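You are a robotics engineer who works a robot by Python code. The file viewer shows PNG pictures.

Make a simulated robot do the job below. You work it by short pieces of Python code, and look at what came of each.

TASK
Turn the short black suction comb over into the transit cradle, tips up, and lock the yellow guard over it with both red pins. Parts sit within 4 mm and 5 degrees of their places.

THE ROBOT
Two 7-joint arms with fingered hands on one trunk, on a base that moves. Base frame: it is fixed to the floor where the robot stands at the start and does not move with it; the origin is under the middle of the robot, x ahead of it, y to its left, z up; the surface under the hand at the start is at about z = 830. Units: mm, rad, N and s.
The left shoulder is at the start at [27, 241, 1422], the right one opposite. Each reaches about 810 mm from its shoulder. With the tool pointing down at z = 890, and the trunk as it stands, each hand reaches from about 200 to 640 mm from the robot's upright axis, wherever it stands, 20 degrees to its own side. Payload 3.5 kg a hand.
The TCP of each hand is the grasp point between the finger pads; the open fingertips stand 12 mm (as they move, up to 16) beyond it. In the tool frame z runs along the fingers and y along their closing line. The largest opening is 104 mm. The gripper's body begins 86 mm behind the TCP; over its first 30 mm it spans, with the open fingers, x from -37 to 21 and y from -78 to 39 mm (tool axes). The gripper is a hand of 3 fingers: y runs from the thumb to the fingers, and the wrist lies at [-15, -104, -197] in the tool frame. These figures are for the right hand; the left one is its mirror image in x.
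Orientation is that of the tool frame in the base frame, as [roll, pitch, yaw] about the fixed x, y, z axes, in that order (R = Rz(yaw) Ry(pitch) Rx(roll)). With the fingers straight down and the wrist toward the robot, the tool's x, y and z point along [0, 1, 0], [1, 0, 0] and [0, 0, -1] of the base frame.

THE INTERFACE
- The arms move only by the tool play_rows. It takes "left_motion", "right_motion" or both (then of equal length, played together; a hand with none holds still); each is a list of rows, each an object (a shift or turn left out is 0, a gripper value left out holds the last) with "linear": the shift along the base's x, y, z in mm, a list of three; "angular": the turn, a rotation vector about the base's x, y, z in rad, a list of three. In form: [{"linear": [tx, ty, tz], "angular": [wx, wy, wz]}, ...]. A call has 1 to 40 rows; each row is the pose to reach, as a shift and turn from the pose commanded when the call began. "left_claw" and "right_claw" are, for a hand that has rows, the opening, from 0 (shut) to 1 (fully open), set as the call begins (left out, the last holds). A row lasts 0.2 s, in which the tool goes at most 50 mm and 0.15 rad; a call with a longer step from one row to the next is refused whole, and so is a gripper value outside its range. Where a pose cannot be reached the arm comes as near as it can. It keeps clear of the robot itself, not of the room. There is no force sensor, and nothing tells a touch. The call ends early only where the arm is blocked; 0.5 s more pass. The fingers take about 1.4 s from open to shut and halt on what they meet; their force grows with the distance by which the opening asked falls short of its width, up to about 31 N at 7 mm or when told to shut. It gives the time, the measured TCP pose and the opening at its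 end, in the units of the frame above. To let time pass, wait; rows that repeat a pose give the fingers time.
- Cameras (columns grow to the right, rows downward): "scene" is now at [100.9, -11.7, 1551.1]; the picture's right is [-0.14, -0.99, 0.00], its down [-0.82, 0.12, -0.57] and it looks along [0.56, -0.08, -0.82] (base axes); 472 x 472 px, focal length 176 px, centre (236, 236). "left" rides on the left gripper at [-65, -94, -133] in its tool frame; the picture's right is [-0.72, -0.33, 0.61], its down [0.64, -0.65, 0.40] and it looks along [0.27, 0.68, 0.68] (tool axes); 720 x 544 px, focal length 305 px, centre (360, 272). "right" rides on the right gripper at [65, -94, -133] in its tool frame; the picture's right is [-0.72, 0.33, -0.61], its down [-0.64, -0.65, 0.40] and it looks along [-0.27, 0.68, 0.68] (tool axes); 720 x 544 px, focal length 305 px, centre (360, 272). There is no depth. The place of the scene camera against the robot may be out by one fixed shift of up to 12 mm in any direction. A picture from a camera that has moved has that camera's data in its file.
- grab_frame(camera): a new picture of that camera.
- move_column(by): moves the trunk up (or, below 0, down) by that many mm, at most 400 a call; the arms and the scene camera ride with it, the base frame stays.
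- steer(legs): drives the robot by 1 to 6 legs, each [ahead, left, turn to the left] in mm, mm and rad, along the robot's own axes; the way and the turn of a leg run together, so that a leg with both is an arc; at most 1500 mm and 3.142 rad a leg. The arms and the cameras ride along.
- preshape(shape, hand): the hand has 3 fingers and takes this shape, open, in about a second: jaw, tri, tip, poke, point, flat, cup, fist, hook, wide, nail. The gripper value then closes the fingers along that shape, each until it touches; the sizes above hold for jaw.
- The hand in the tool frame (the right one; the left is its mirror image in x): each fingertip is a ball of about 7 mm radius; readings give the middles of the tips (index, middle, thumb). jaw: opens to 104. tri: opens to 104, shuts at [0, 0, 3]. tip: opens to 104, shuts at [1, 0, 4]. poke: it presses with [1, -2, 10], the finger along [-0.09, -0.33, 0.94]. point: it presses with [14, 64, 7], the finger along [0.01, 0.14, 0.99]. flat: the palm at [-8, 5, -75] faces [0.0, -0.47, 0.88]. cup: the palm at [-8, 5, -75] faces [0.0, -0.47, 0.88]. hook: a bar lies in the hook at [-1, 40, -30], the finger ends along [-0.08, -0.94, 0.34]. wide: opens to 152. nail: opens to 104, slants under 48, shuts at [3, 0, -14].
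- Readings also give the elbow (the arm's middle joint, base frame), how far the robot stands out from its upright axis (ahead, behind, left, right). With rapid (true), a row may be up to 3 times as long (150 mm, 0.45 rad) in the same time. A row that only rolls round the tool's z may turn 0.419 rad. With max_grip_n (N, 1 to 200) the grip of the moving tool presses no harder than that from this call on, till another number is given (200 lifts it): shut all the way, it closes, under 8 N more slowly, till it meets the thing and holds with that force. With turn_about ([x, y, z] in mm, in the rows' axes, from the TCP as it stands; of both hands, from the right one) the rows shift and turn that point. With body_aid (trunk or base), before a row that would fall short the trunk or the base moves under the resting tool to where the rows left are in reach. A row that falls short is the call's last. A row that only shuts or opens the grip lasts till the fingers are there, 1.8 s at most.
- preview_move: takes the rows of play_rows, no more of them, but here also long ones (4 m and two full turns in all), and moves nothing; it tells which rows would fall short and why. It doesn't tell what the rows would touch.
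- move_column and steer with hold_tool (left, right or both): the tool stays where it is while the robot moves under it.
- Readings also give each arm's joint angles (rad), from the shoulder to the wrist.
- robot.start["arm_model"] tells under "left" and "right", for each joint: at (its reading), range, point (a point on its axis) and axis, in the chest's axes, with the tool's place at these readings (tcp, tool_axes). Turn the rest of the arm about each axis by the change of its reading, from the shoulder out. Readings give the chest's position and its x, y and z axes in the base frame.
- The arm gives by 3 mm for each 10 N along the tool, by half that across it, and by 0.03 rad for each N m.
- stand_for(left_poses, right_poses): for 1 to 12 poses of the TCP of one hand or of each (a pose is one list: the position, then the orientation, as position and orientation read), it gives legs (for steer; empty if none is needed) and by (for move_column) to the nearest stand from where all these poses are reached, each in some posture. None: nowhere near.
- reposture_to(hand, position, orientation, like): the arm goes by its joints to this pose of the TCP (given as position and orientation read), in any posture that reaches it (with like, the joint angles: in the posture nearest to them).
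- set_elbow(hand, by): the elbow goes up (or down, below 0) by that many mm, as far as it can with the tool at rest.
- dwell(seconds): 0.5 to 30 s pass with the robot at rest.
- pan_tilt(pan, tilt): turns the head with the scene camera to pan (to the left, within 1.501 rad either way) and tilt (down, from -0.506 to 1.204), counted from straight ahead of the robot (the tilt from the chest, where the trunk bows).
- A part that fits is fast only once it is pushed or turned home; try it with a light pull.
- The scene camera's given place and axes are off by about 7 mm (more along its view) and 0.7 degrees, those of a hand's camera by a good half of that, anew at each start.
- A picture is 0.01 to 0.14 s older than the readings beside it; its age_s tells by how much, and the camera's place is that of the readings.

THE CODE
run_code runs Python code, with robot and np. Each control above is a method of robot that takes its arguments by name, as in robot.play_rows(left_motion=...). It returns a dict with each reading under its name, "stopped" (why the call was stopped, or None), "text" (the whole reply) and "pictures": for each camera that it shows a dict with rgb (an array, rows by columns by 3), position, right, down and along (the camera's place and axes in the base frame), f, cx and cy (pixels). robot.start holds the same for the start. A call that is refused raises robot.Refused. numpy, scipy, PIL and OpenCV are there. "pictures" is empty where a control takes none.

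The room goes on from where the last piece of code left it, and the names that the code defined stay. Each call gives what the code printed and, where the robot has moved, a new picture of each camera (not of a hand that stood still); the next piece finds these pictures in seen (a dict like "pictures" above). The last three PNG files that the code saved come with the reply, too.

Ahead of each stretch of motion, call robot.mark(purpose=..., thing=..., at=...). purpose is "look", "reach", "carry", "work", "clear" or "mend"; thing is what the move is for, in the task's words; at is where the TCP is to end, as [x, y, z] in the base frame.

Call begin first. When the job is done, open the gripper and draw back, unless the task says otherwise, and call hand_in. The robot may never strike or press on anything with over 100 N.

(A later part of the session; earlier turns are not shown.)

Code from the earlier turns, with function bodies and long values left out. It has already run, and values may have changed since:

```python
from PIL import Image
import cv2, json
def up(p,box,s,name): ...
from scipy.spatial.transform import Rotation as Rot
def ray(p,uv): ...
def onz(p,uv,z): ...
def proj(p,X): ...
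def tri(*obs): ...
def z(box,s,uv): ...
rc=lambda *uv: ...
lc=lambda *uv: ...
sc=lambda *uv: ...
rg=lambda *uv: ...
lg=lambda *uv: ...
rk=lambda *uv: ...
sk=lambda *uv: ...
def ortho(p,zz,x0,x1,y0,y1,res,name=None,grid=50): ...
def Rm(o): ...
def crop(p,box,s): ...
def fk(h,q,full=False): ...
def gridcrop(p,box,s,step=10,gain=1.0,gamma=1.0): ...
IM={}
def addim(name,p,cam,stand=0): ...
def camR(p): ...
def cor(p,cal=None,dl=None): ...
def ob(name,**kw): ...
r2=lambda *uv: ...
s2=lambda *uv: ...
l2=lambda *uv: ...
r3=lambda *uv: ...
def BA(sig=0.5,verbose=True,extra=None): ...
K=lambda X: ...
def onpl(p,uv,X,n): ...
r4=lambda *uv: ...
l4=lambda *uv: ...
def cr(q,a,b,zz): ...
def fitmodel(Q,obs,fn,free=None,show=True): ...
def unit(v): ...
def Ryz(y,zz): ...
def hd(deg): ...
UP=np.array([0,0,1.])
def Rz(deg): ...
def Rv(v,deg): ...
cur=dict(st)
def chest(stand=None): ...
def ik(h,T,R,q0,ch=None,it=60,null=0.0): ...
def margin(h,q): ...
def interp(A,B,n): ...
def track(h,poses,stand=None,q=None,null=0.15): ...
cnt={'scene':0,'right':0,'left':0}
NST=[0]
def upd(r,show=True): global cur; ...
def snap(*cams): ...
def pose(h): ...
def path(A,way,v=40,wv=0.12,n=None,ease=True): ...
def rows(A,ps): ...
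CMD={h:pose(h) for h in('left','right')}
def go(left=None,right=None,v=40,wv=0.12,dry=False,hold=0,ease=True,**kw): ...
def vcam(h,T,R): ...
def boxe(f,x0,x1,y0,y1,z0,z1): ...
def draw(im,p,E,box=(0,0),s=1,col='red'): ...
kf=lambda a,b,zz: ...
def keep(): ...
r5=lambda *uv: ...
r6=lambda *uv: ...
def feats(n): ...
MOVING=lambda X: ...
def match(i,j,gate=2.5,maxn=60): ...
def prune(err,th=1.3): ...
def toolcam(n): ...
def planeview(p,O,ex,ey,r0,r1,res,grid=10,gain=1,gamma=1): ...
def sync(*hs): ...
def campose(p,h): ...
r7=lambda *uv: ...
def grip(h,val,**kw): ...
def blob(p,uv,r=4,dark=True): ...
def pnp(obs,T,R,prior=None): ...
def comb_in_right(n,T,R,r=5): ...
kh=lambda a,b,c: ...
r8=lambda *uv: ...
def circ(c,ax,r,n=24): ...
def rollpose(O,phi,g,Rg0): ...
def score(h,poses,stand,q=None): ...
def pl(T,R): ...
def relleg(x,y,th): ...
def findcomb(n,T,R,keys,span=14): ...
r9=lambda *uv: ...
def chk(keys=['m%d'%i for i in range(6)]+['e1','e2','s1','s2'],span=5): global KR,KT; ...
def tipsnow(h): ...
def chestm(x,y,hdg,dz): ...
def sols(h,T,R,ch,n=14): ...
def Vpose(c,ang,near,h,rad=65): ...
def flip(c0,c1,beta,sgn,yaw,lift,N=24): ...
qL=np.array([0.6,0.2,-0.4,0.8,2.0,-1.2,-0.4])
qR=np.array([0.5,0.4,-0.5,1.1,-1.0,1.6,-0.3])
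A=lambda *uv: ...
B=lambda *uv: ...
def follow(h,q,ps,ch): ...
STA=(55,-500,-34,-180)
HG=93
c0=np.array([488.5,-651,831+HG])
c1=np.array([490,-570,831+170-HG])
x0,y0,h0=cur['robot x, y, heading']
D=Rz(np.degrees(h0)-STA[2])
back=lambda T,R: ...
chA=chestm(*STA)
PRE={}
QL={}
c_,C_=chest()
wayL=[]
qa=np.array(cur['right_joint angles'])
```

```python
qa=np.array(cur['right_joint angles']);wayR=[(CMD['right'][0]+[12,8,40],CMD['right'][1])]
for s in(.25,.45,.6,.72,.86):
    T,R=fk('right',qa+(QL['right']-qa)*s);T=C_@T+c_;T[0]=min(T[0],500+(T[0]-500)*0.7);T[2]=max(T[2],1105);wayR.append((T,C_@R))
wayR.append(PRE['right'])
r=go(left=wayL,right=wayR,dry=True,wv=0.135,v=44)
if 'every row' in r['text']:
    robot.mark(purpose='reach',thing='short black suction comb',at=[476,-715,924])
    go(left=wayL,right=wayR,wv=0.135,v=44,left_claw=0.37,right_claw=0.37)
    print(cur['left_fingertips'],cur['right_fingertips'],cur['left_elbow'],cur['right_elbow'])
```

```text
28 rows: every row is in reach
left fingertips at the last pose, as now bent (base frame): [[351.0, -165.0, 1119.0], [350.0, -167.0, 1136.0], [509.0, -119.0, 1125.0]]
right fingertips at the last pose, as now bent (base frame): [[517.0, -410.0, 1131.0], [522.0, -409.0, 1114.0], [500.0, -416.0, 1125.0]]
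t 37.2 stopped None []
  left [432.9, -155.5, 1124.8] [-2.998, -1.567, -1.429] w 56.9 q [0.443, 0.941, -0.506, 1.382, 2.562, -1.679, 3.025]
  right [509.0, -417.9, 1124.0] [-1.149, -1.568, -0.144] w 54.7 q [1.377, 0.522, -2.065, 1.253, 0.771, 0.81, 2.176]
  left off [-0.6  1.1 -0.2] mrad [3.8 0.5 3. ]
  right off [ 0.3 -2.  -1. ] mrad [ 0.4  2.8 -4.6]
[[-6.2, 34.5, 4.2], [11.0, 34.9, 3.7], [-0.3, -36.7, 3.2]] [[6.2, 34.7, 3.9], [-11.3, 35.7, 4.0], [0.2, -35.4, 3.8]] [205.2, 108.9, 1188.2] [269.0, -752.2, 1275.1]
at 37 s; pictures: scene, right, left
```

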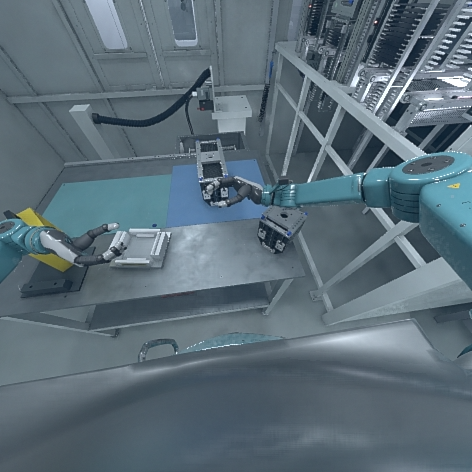

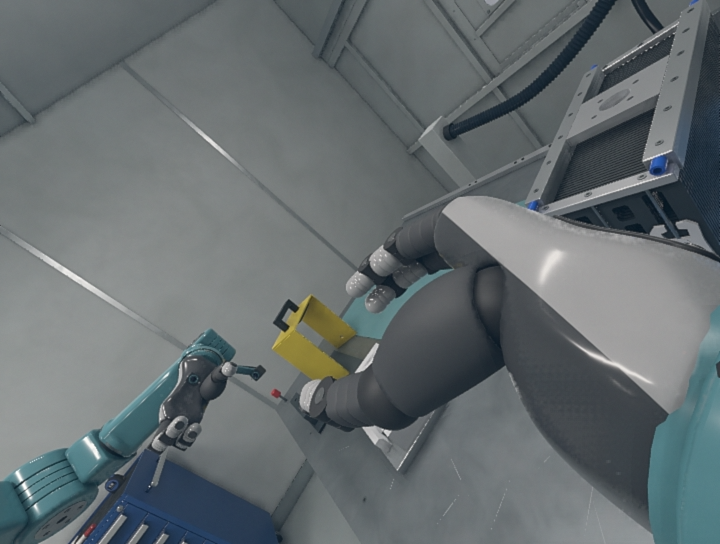

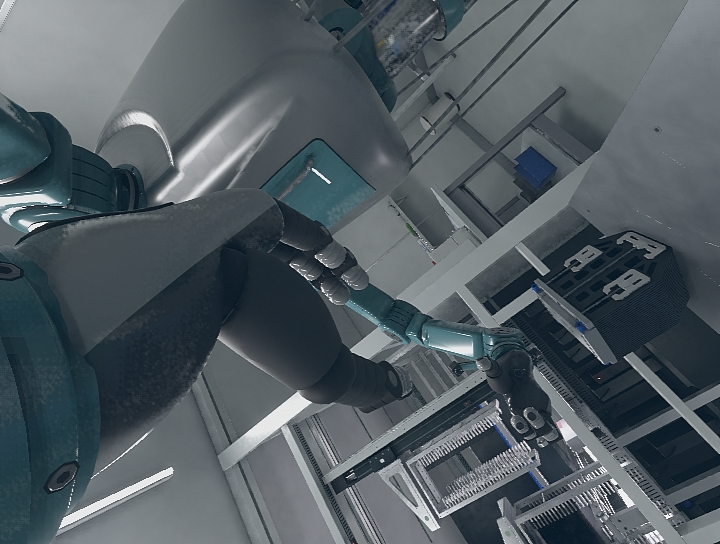

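```python
print(keep())
nL='L%d'%cnt['left'];p=cor(nL)
x0,y0,h0=cur['robot x, y, heading'];fw=hd(np.degrees(h0))
planeview(p,[x0,y0,0],fw,UP,(-300,450),(450,1500),0.9,50,gain=1.6,gamma=.7).save('a.png')
```

```text
['S11', 'R15', 'L11']
at 37 s; pictures: a.png
```

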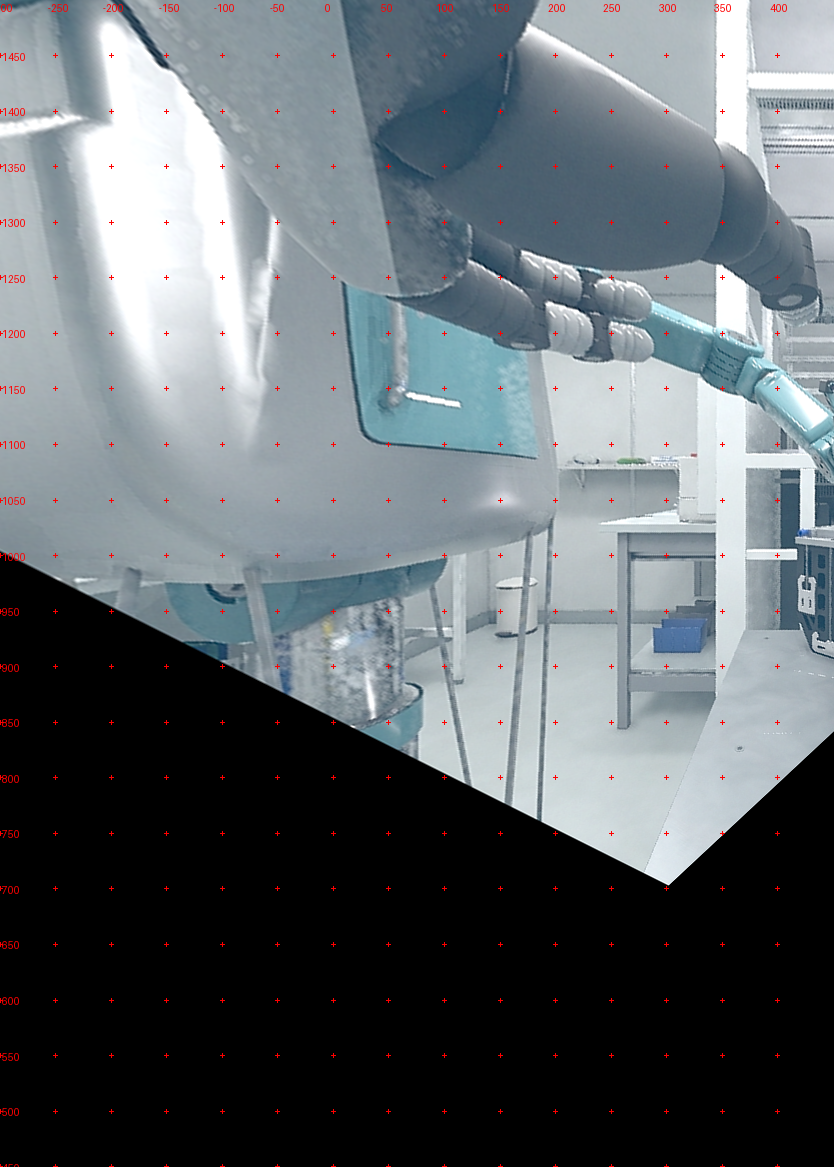

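```python
leg=relleg(*STA[:3]);print(leg)
NST[0]=3
r=robot.steer(legs=[leg]);upd(r);print(cur['robot x, y, heading'])
if not r.get('stopped'):
    r=robot.move_column(by=-110);upd(r);print(r['text'])
```

```text
[89.1311393017183, -128.39377686557768, -0.4744119456780721]
t 39.4 stopped None []
  left [513.0, -519.6, 1125.5] [-3.077, -1.565, -1.83] w 56.9 q [0.442, 0.941, -0.504, 1.384, 2.562, -1.679, 3.025]
  right [458.7, -785.6, 1124.9] [-0.12, -1.568, -1.652] w 54.7 q [1.379, 0.524, -2.065, 1.257, 0.771, 0.808, 2.173]
[57.3, -496.9, -0.604]
t 41.3 stopped None []
  left [511.8, -518.9, 1016.6] [-3.051, -1.566, -1.856] w 56.9 q [0.415, 1.002, -0.485, 1.48, 2.599, -1.634, 2.998]
  right [458.6, -786.2, 1017.0] [-0.3, -1.57, -1.473] w 54.7 q [1.244, 0.632, -1.73, 1.375, 0.415, 0.654, 2.328]
clock: 41.3
left_position: [511.8, -518.9, 1016.6]
left_orientation: [-3.051, -1.566, -1.856]
left_grip_width: 56.9
left_shape: wide
left_fingertips: [[-6.2, 34.5, 4.2], [11.0, 34.9, 3.7], [-0.3, -36.7, 3.2]]
left_joint angles: [0.415, 1.002, -0.485, 1.48, 2.599, -1.634, 2.998]
left_elbow: [442.5, -175.0, 1086.2]
right_position: [458.6, -786.2, 1017.0]
right_orientation: [-0.3, -1.57, -1.473]
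right_grip_width: 54.7
right_shape: wide
right_fingertips: [[6.2, 34.7, 3.9], [-11.3, 35.7, 4.0], [0.2, -35.4, 3.8]]
right_joint angles: [1.244, 0.632, -1.73, 1.375, 0.415, 0.654, 2.328]
right_elbow: [70.1, -988.8, 1130.2]
trunk travel left (down, up): [-338.0, 417.0]
robot x, y, heading: [57.3, -497.1, -0.604]
stands out: [572.0, 240.0, 558.0, 466.0]
chest position: [84.3, -518.3, 1243.8]
chest axes: [[0.821, -0.5625, -0.0982], [0.5652, 0.8249, 0.0], [0.081, -0.0555, 0.9952]]
head pan, tilt: [-0.141, 0.967]
at 41 s; pictures: scene, right, left
```

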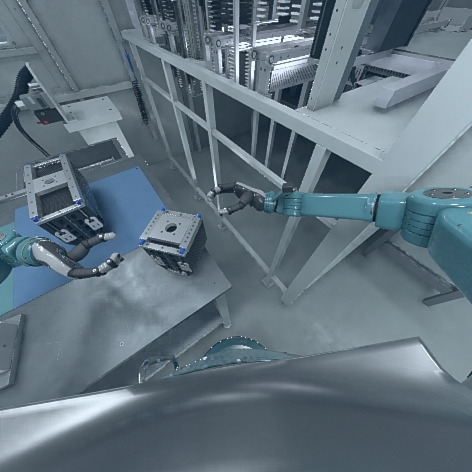

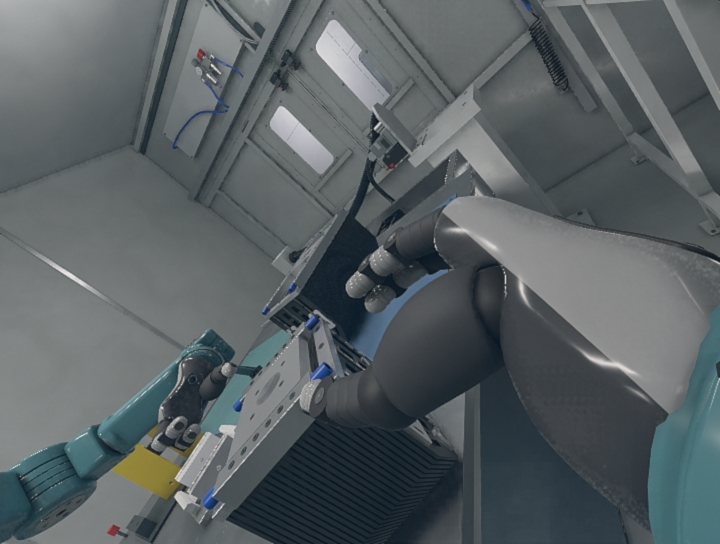

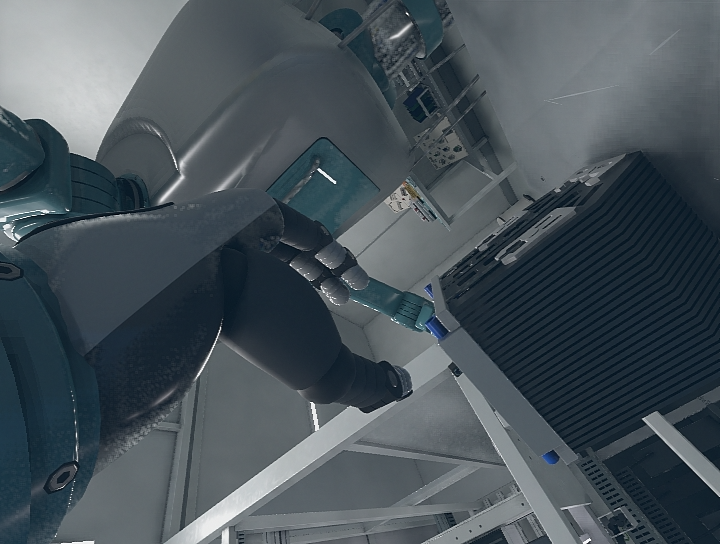

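```python
print(keep())
def combE(T,R):
    f=lambda a,b,c:T+R@np.array([a,b,c]);E=boxe(f,-64.5,64.5,-62.5,62.5,-20,-11)+boxe(f,-50,50,44.5,63.5,-20,0)+boxe(f,-50,50,-63.5,-44.5,-20,0)
    pr=[(-62.5,-20),(-62.5,-123.3),(-35,-170),(35,-170),(62.5,-123.3),(62.5,-20)]
    for a in(-60.5,60.5): E+=[(f(a,*pr[i]),f(a,*pr[i+1])) for i in range(5)]
    E+=[(f(-60.5,*x),f(60.5,*x)) for x in pr[1:5]];return E
KW=(np.array([488.5,-651,1000.8]),Rz(-55.9))
draw(gridcrop(IM['R16'],(190,290,490,544),4.5,20,gain=1.8,gamma=.7),cor('R16'),combE(*KW),np.array([190,290]),4.5).save('a.png')
draw(gridcrop(IM['L12'],(400,130,720,490),3.6,20,gain=1.8,gamma=.7),cor('L12'),combE(*KW),np.array([400,130]),3.6).save('b.png')
W=Image.new('RGB',(1500,1000));W.paste(gridcrop(IM['S11'],(285,100,472,345),4,20,gain=1.2,gamma=.9),(0,0));W.paste(gridcrop(IM['S12'],(250,60,437,310),4,20,gain=1.2,gamma=.9),(750,0));W.save('c.png')
```

```text
['S12', 'R16', 'L12']
at 41 s; pictures: a.png, b.png, c.png
```

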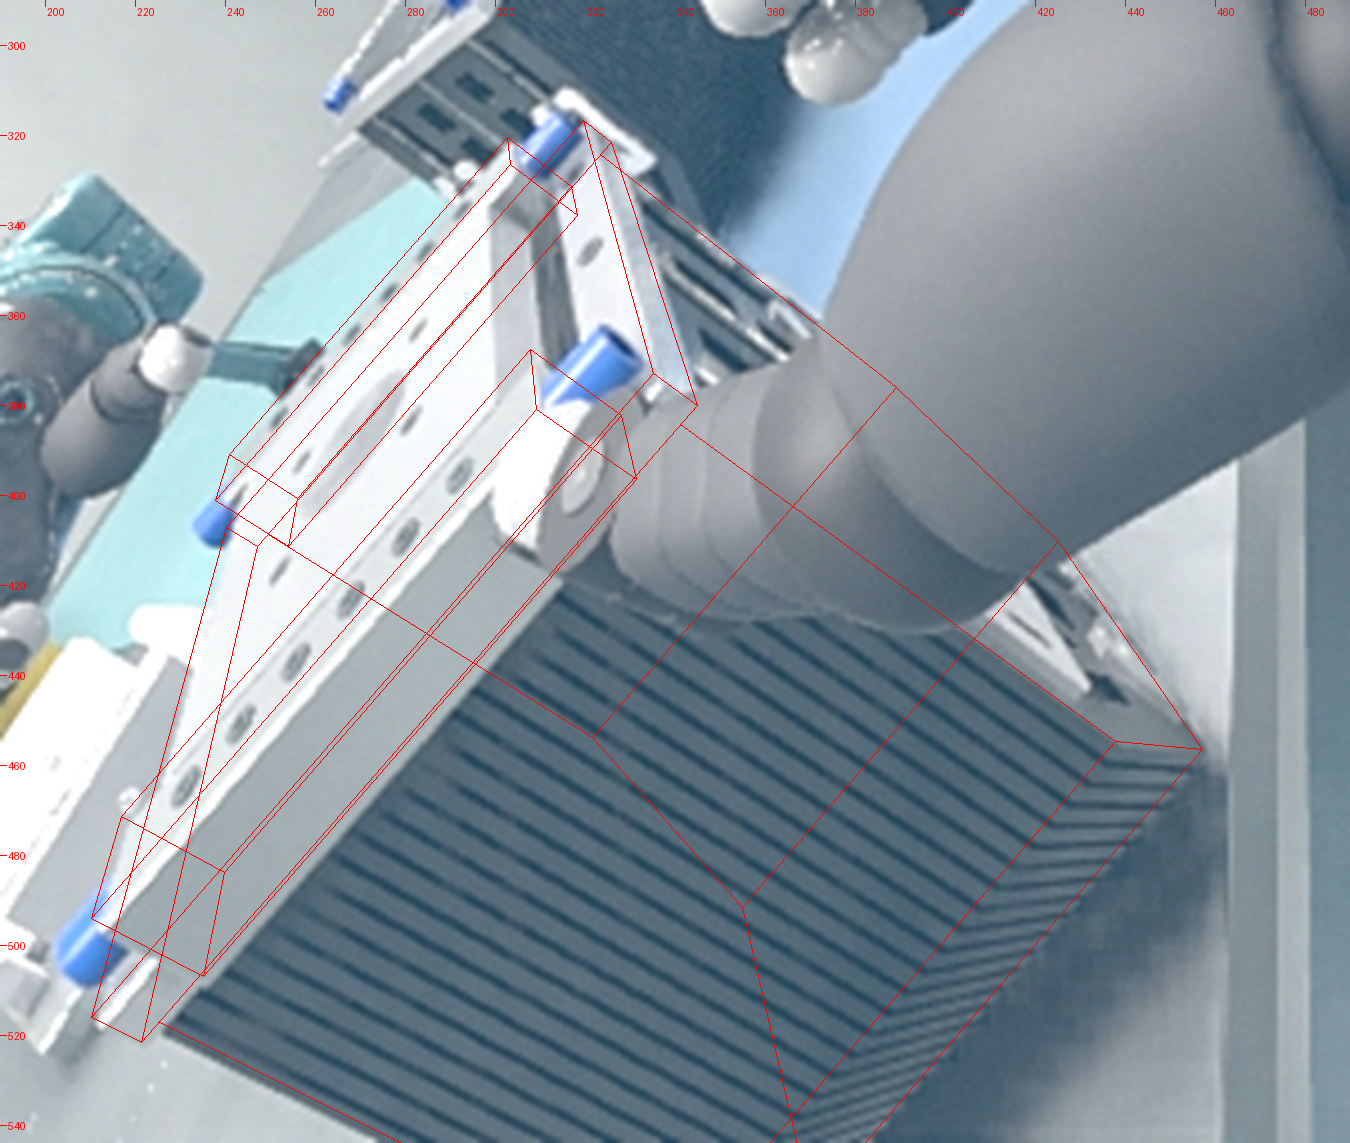

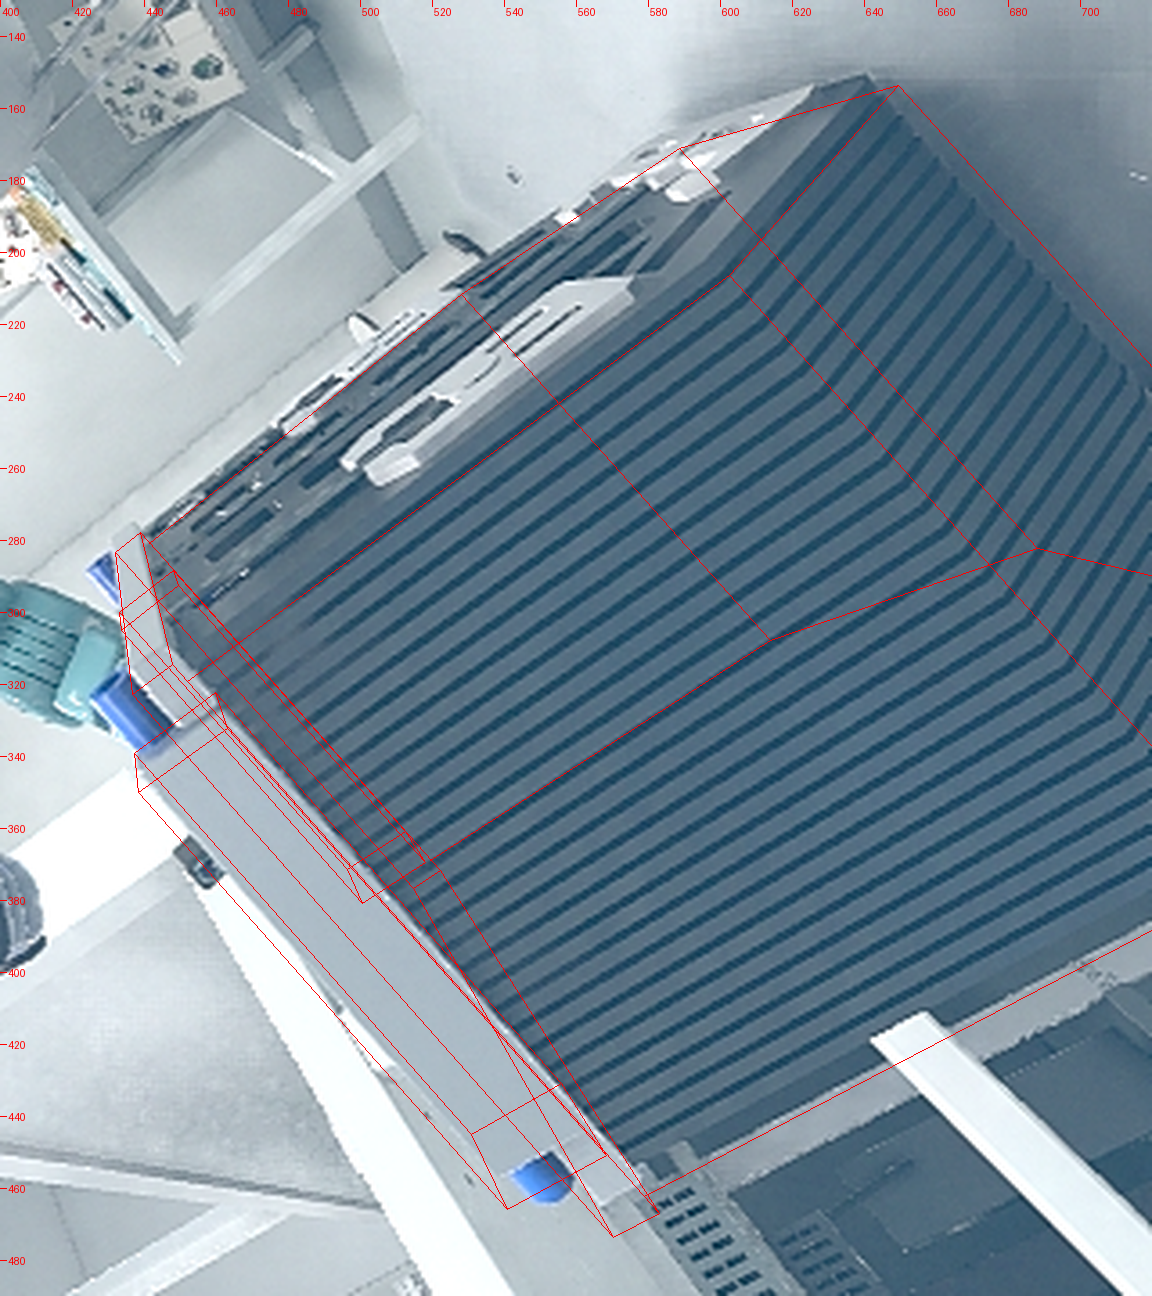

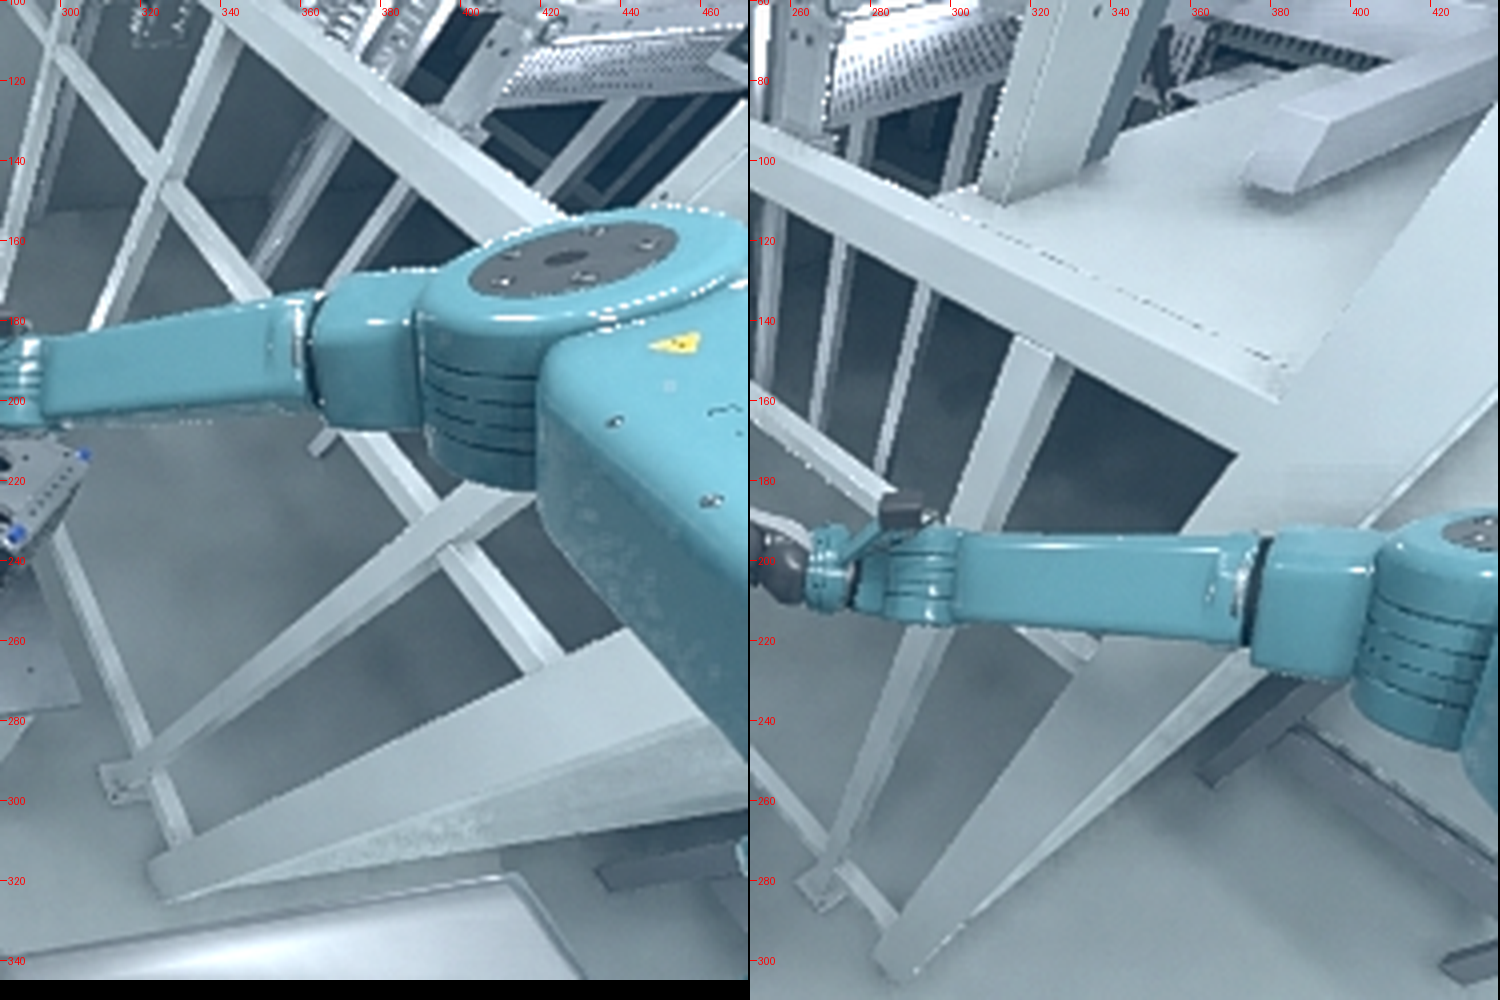

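```python
s12=cor('S12');print('column foot',[onz(s12,z((250-187.5,60),4,uv),0) for uv in((876,945),(905,985))])
ANG=-55.9+135.7   # diagonal through the (-u,+w) corner
c0=np.array([488.5,-651,831+HG]);c1=np.array([492,-572,831+170-HG])
VP=lambda h,rad:Vpose(c0,ANG if h=='left' else ANG+180,h=='right',h,rad)
verts=np.array([[a,b,c] for a in(-64.5,64.5) for b,c in((-63.5,0),(63.5,0),(-62.5,-123),(62.5,-123),(-35,-170),(35,-170))])
Vw=verts@KW[1].T+KW[0]-c0
def flip2(c0,c1,beta,sgn,yaw,clear=22,N=24):
    out=[]
    for s in np.linspace(0,1,N+1):
        t=s;M=Rz(yaw*t)@Rv(hd(beta),180*t*sgn);out.append([c0+(c1-c0)*min(1,t*1.5),M,831+clear-(Vw@M.T)[:,2].min()])
    zz=np.array([o[2] for o in out]);zs=zz.copy()
    for i in range(len(zz)): zs[i]=max(zz[j]-2.5*(i-j)**2*(24/N)**2/4 for j in range(len(zz)))
    return [(np.array([o[0][0],o[0][1],k]),o[1]) for o,k in zip(out,zs)]
FL=flip2(c0,c1,57.5,-1,-4)
print([round(c[2]) for c,M in FL])
sync()
arg={}
for h in('left','right'):
    T,R=VP(h,58);ps=[(VP(h,125)[0]+[0,0,30],R),VP(h,80),(T,R)]+[(c+M@(T-c0),M@R) for c,M in FL];ps.append((c1+FL[-1][1]@(T-c0),ps[-1][1]))
    arg[h+'_motion']=rows(CMD[h],ps)
r=robot.preview_move(**arg);print(r['text'])
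```

```text
column foot [array([  214.8, -1097.7,     0. ]), array([  132.1, -1080.4,     0. ])]
[961, 965, 968, 970, 971, 971, 971, 970, 968, 965, 962, 958, 955, 959, 962, 964, 966, 967, 967, 966, 965, 963, 960, 956, 952]
left hand would fall short: row 28, 29 (row 28: joint 5, 7 at its end (1 is at the shoulder); short by 1.0 mm and 2.793 rad; another posture of the arm reaches the last pose; with body_aid the robot looks for a place from which the rows are in reach)
right hand would fall short: row 28, 29 (row 28: joint 3, 7 at its end (1 is at the shoulder); short by 3.0 mm and 1.536 rad; another posture of the arm reaches the last pose; with body_aid the robot looks for a place from which the rows are in reach)
left fingertips at the last pose, as now bent (base frame): [[557.0, -574.0, 912.0], [557.0, -574.0, 895.0], [520.0, -512.0, 906.0]]
right fingertips at the last pose, as now bent (base frame): [[427.0, -569.0, 900.0], [427.0, -569.0, 917.0], [463.0, -631.0, 906.0]]
at 41 s; pictures: scene
```

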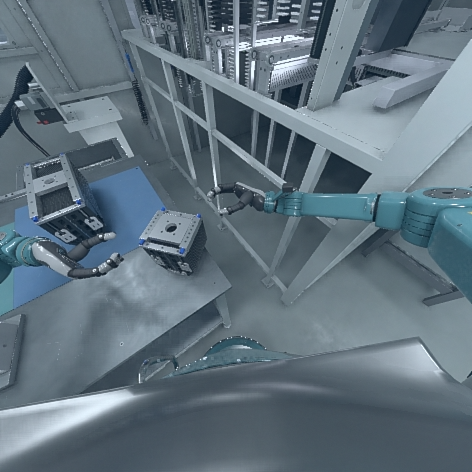

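```python
def rows(A,ps):
    out=[];prev=np.zeros(3)
    for T,R in ps:
        rv=Rot.from_matrix(R@A[1].T).as_rotvec();n=np.linalg.norm(rv)
        if n>1e-6:
            alt=rv*(1-2*np.pi/n)
            if np.linalg.norm(alt-prev)<np.linalg.norm(rv-prev): rv=alt
        prev=rv;out.append({'linear':[float(x) for x in T-A[0]],'angular':[float(x) for x in rv]})
    return out
for h in('left','right'):
    T,R=VP(h,58);ps=[(VP(h,125)[0]+[0,0,30],R),VP(h,80),(T,R)]+[(c+M@(T-c0),M@R) for c,M in FL];ps.append((c1+FL[-1][1]@(T-c0),ps[-1][1]))
    arg[h+'_motion']=rows(CMD[h],ps)
r=robot.preview_move(**arg);print(r['text'])
if 'every row' in r['text']:
    way={h:[(VP(h,122)[0]+[0,0,25],VP(h,0)[1]),VP(h,84)] for h in('left','right')}
    go(**way,v=25)
    print(cur['left_elbow'],cur['right_elbow'])
```

```text
every row is in reach
left fingertips at the last pose, as now bent (base frame): [[557.0, -574.0, 912.0], [557.0, -574.0, 895.0], [520.0, -512.0, 906.0]]
right fingertips at the last pose, as now bent (base frame): [[427.0, -569.0, 900.0], [427.0, -569.0, 917.0], [463.0, -631.0, 906.0]]
t 43.2 stopped None []
  left [503.7, -568.2, 921.9] [-1.773, -1.57, -3.122] w 56.9 q [0.478, 0.754, -0.6, 1.204, 2.421, -1.648, 2.843]
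  right [473.8, -732.3, 922.1] [0.46, -1.569, -2.215] w 54.7 q [1.047, 0.382, -1.71, 1.049, 0.396, 0.764, 2.211]
  left off [ 0.3  0.1 -2.1] mrad [ 0.  -0.8 -4.6]
  right off [ 0.2  1.4 -1.9] mrad [ 1.4 -1.1 -6.2]
[433.8, -233.7, 1036.6] [109.4, -933.3, 1071.3]
at 43 s; pictures: scene, right, left
```

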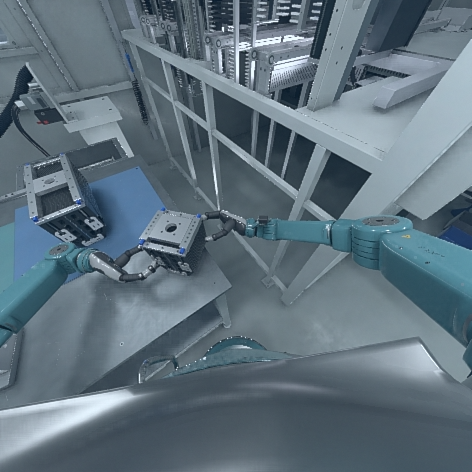

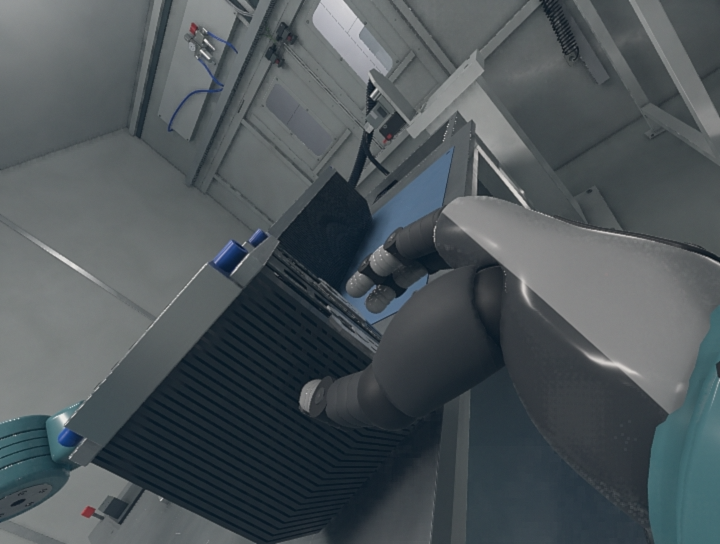

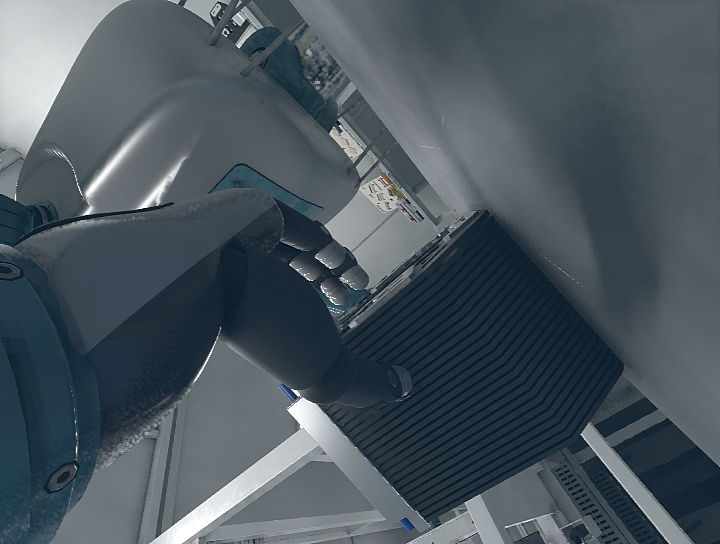

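```python
keep();sync()
dL=hd(ANG)
def state():
    for h in('left','right'):
        T,R=pose(h);d=R.T@(T-CMD[h][0]);print(h,'give in tool',d,'tips',cur[h+'_fingertips'],'w',cur[h+'_grip_width'])
    print('TCP distance %.1f, commanded %.1f'%(np.linalg.norm(pose('left')[0]-pose('right')[0]),np.linalg.norm(CMD['left'][0]-CMD['right'][0])))
go(left=[VP('left',68),VP('left',57)],right=[VP('right',68),VP('right',57)],v=6)
state()
```

```text
t 45.1 stopped None []
  left [498.5, -590.3, 924.0] [2.854, -1.569, -1.464] w 58.6 q [0.501, 0.716, -0.614, 1.215, 2.402, -1.609, 2.871]
  right [477.5, -713.3, 923.6] [-2.695, -1.569, 0.95] w 58.4 q [1.042, 0.361, -1.703, 1.077, 0.396, 0.721, 2.196]
  left off [-0.1  4.6  0. ] mrad [ 1.8  0.2 -2.8]
  right off [-0.9 -6.2 -0.4] mrad [-1.5  1.   3.8]
left give in tool [-0.   0.9 -4.5] tips [[-6.4, 36.1, 4.0], [10.9, 37.2, 3.6], [0.6, -35.4, 2.6]] w 58.6
right give in tool [-0.4  0.2 -6.3] tips [[6.1, 34.4, 4.5], [-11.8, 35.3, 4.9], [0.3, -38.2, 3.1]] w 58.4
TCP distance 124.8, commanded 114.0
at 45 s; pictures: scene, right, left
```

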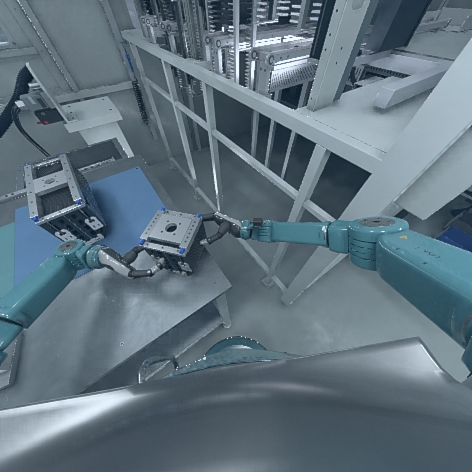

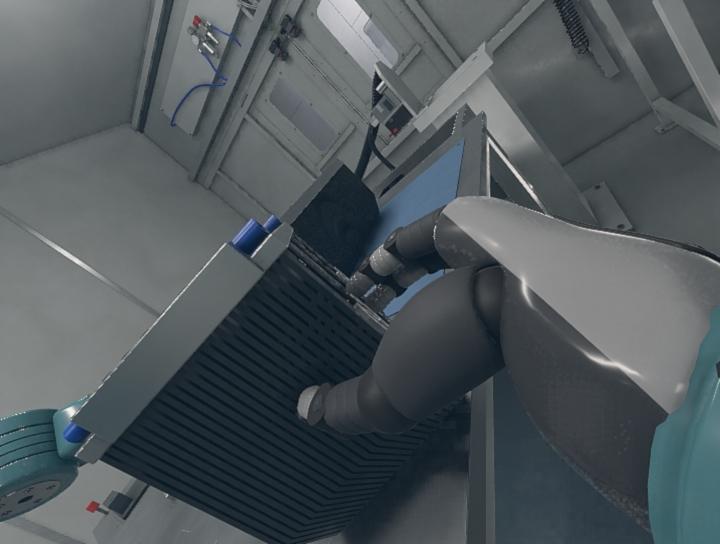

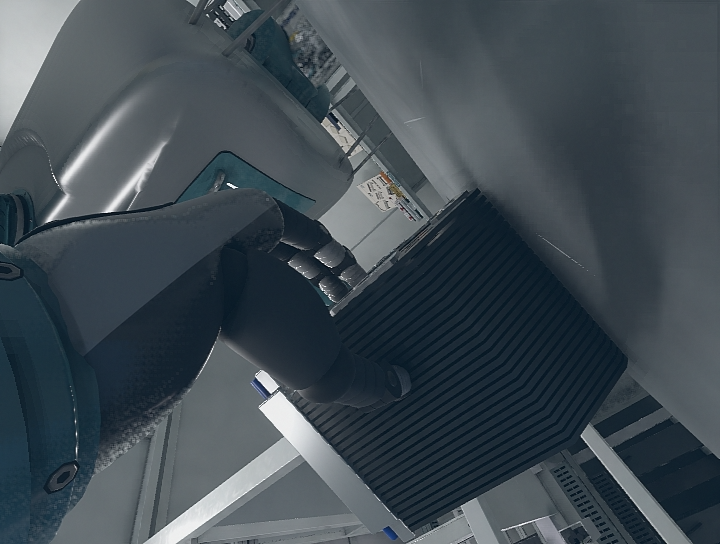

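```python
keep()
go(left=[VP('left',49.5)],right=[VP('right',49.5)],v=4)
state()
```

```text
t 46.1 stopped None []
  left [497.6, -588.9, 923.2] [-3.122, -1.565, -1.774] w 59.6 q [0.506, 0.712, -0.618, 1.21, 2.396, -1.611, 2.875]
  right [477.6, -712.2, 923.6] [-3.01, -1.565, 1.261] w 58.4 q [1.042, 0.361, -1.702, 1.082, 0.398, 0.709, 2.19]
  left off [ 0.3 13.4 -0.8] mrad [ 5.7 -1.2 -5.6]
  right off [ -2.1 -12.5  -0.4] mrad [-5.5  1.8 -0.2]
left give in tool [ -0.9   2.1 -13.2] tips [[-6.4, 36.1, 4.0], [10.6, 37.8, 2.3], [1.0, -36.1, 3.0]] w 59.6
right give in tool [ -0.5   0.1 -12.7] tips [[6.1, 34.4, 4.5], [-11.1, 35.5, 3.8], [0.4, -40.1, 2.6]] w 58.4
TCP distance 124.9, commanded 99.0
at 46 s; pictures: scene
```

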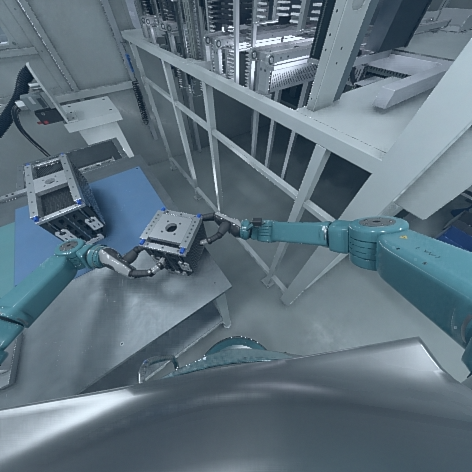

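```python
keep();ref={h:snap(h)[0] for h in('left','right')}
HOLD={h:(CMD[h][0]-c0,CMD[h][1]) for h in('left','right')}
def both(seq): return {h:[(c+M@HOLD[h][0],M@HOLD[h][1]) for c,M in seq] for h in('left','right')}
robot.mark(purpose='carry',thing='short black suction comb',at=[float(x) for x in c1])
go(**both([(c0+[0,0,16],np.eye(3))]),v=6)
state()
def cmp(ref,name='a.png'):
    W=Image.new('RGB',(1440,544))
    for i,h in enumerate(('left','right')):
        n=snap(h)[0];g=lambda k:(np.clip(cv2.cvtColor(IM[k]['rgb'],cv2.COLOR_RGB2GRAY)/255*2,0,1)**.7*255).astype(np.uint8)
        a,b=g(ref[h]),g(n);W.paste(Image.fromarray(np.stack([a,b,b],-1)),(720*i,0))
    W.save(name)
cmp(ref)
```

```text
['L16']
['R20']
t 47.3 stopped None []
  left [499.5, -593.8, 934.8] [-3.086, -1.552, -1.803] w 61.6 q [0.496, 0.738, -0.606, 1.281, 2.405, -1.571, 2.922]
  right [478.3, -714.2, 932.0] [-2.698, -1.548, 0.94] w 60.6 q [1.059, 0.394, -1.696, 1.155, 0.401, 0.651, 2.189]
  left off [ 2.2  8.5 -5.2] mrad [18.3 -4.3  1.4]
  right off [ -1.4 -14.5  -8. ] mrad [-18.5  13.4  -9.2]
left give in tool [-5.4 -0.7 -8.6] tips [[-7.8, 37.0, 3.9], [11.0, 39.4, 3.8], [-4.3, -39.0, 2.9]] w 61.6
right give in tool [ -8.3   1.4 -14.3] tips [[6.2, 35.1, 4.4], [-10.7, 36.7, 3.8], [-5.9, -39.6, 2.1]] w 60.6
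TCP distance 122.3, commanded 99.0
['L17']
['R21']
at 47 s; pictures: scene, right, left, a.png
```

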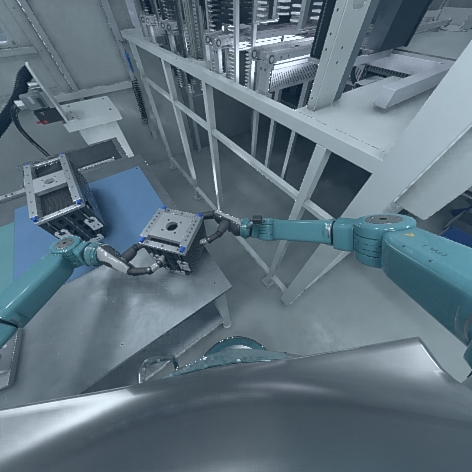

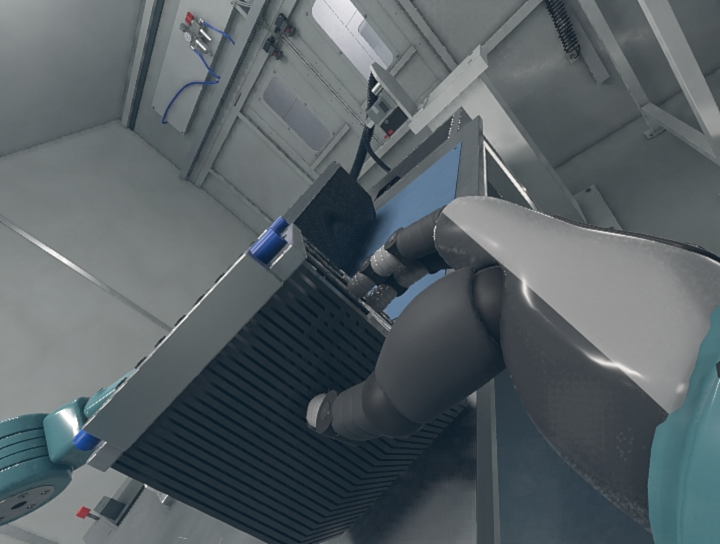

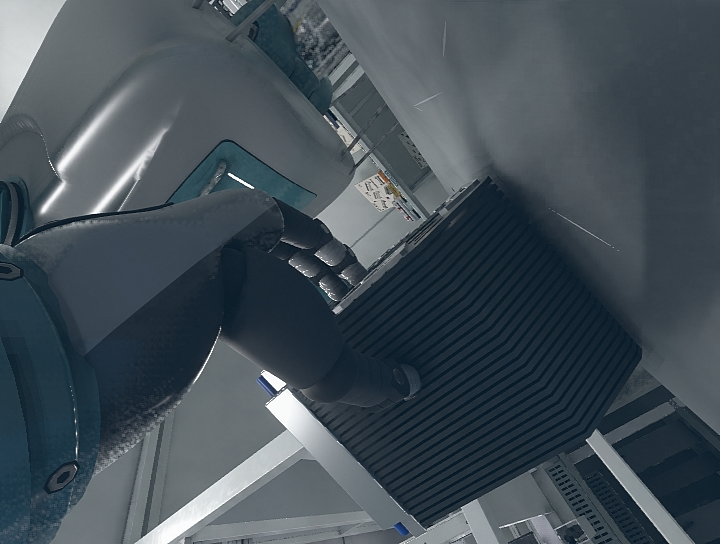

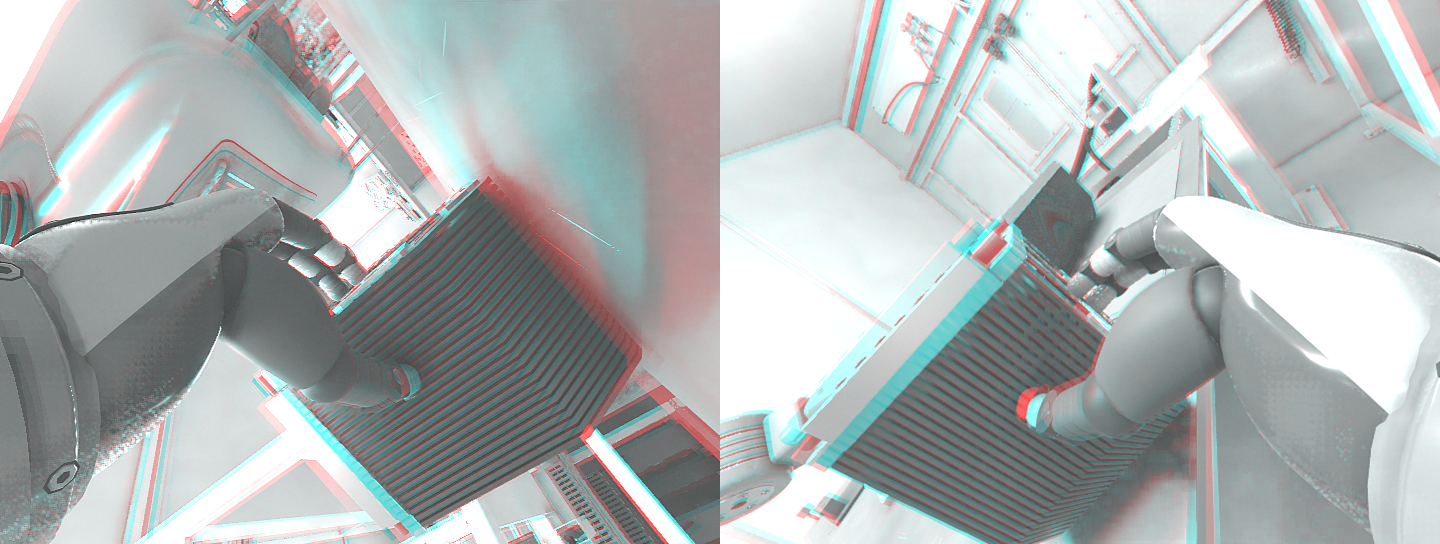

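```python
print(keep())
for nm,ref_,n,box in(('a.png','R20','R21',(40,190,440,544)),('b.png','L16','L17',(240,160,660,544))):
    ims=[]
    for k in(ref_,n):
        ims.append(draw(gridcrop(IM[k],box,2.2,20,gain=2.2,gamma=.7),cor(k),combE(*KW),np.array(box[:2]),2.2))
    W=Image.new('RGB',(ims[0].width*2,ims[0].height));W.paste(ims[0],(0,0));W.paste(ims[1],(ims[0].width,0));W.save(nm)
print([k for k in IM if k[0]=='S'])
W=Image.new('RGB',(1600,800))
for i,k in enumerate(('S15','S16')): W.paste(draw(gridcrop(IM[k],(130,200,220,290),8.8,gain=1.4,gamma=.8),cor(k),combE(*KW),np.array([130,200]),8.8),(800*i,0))
W.save('c.png')
```

```text
['S16', 'R22', 'L18']
['S0', 'S1', 'S2', 'S3', 'S4', 'S5', 'S6', 'S7', 'S8', 'S9', 'S10', 'S11', 'S12', 'S13', 'S14', 'S15', 'S16']
at 47 s; pictures: a.png, b.png, c.png
```

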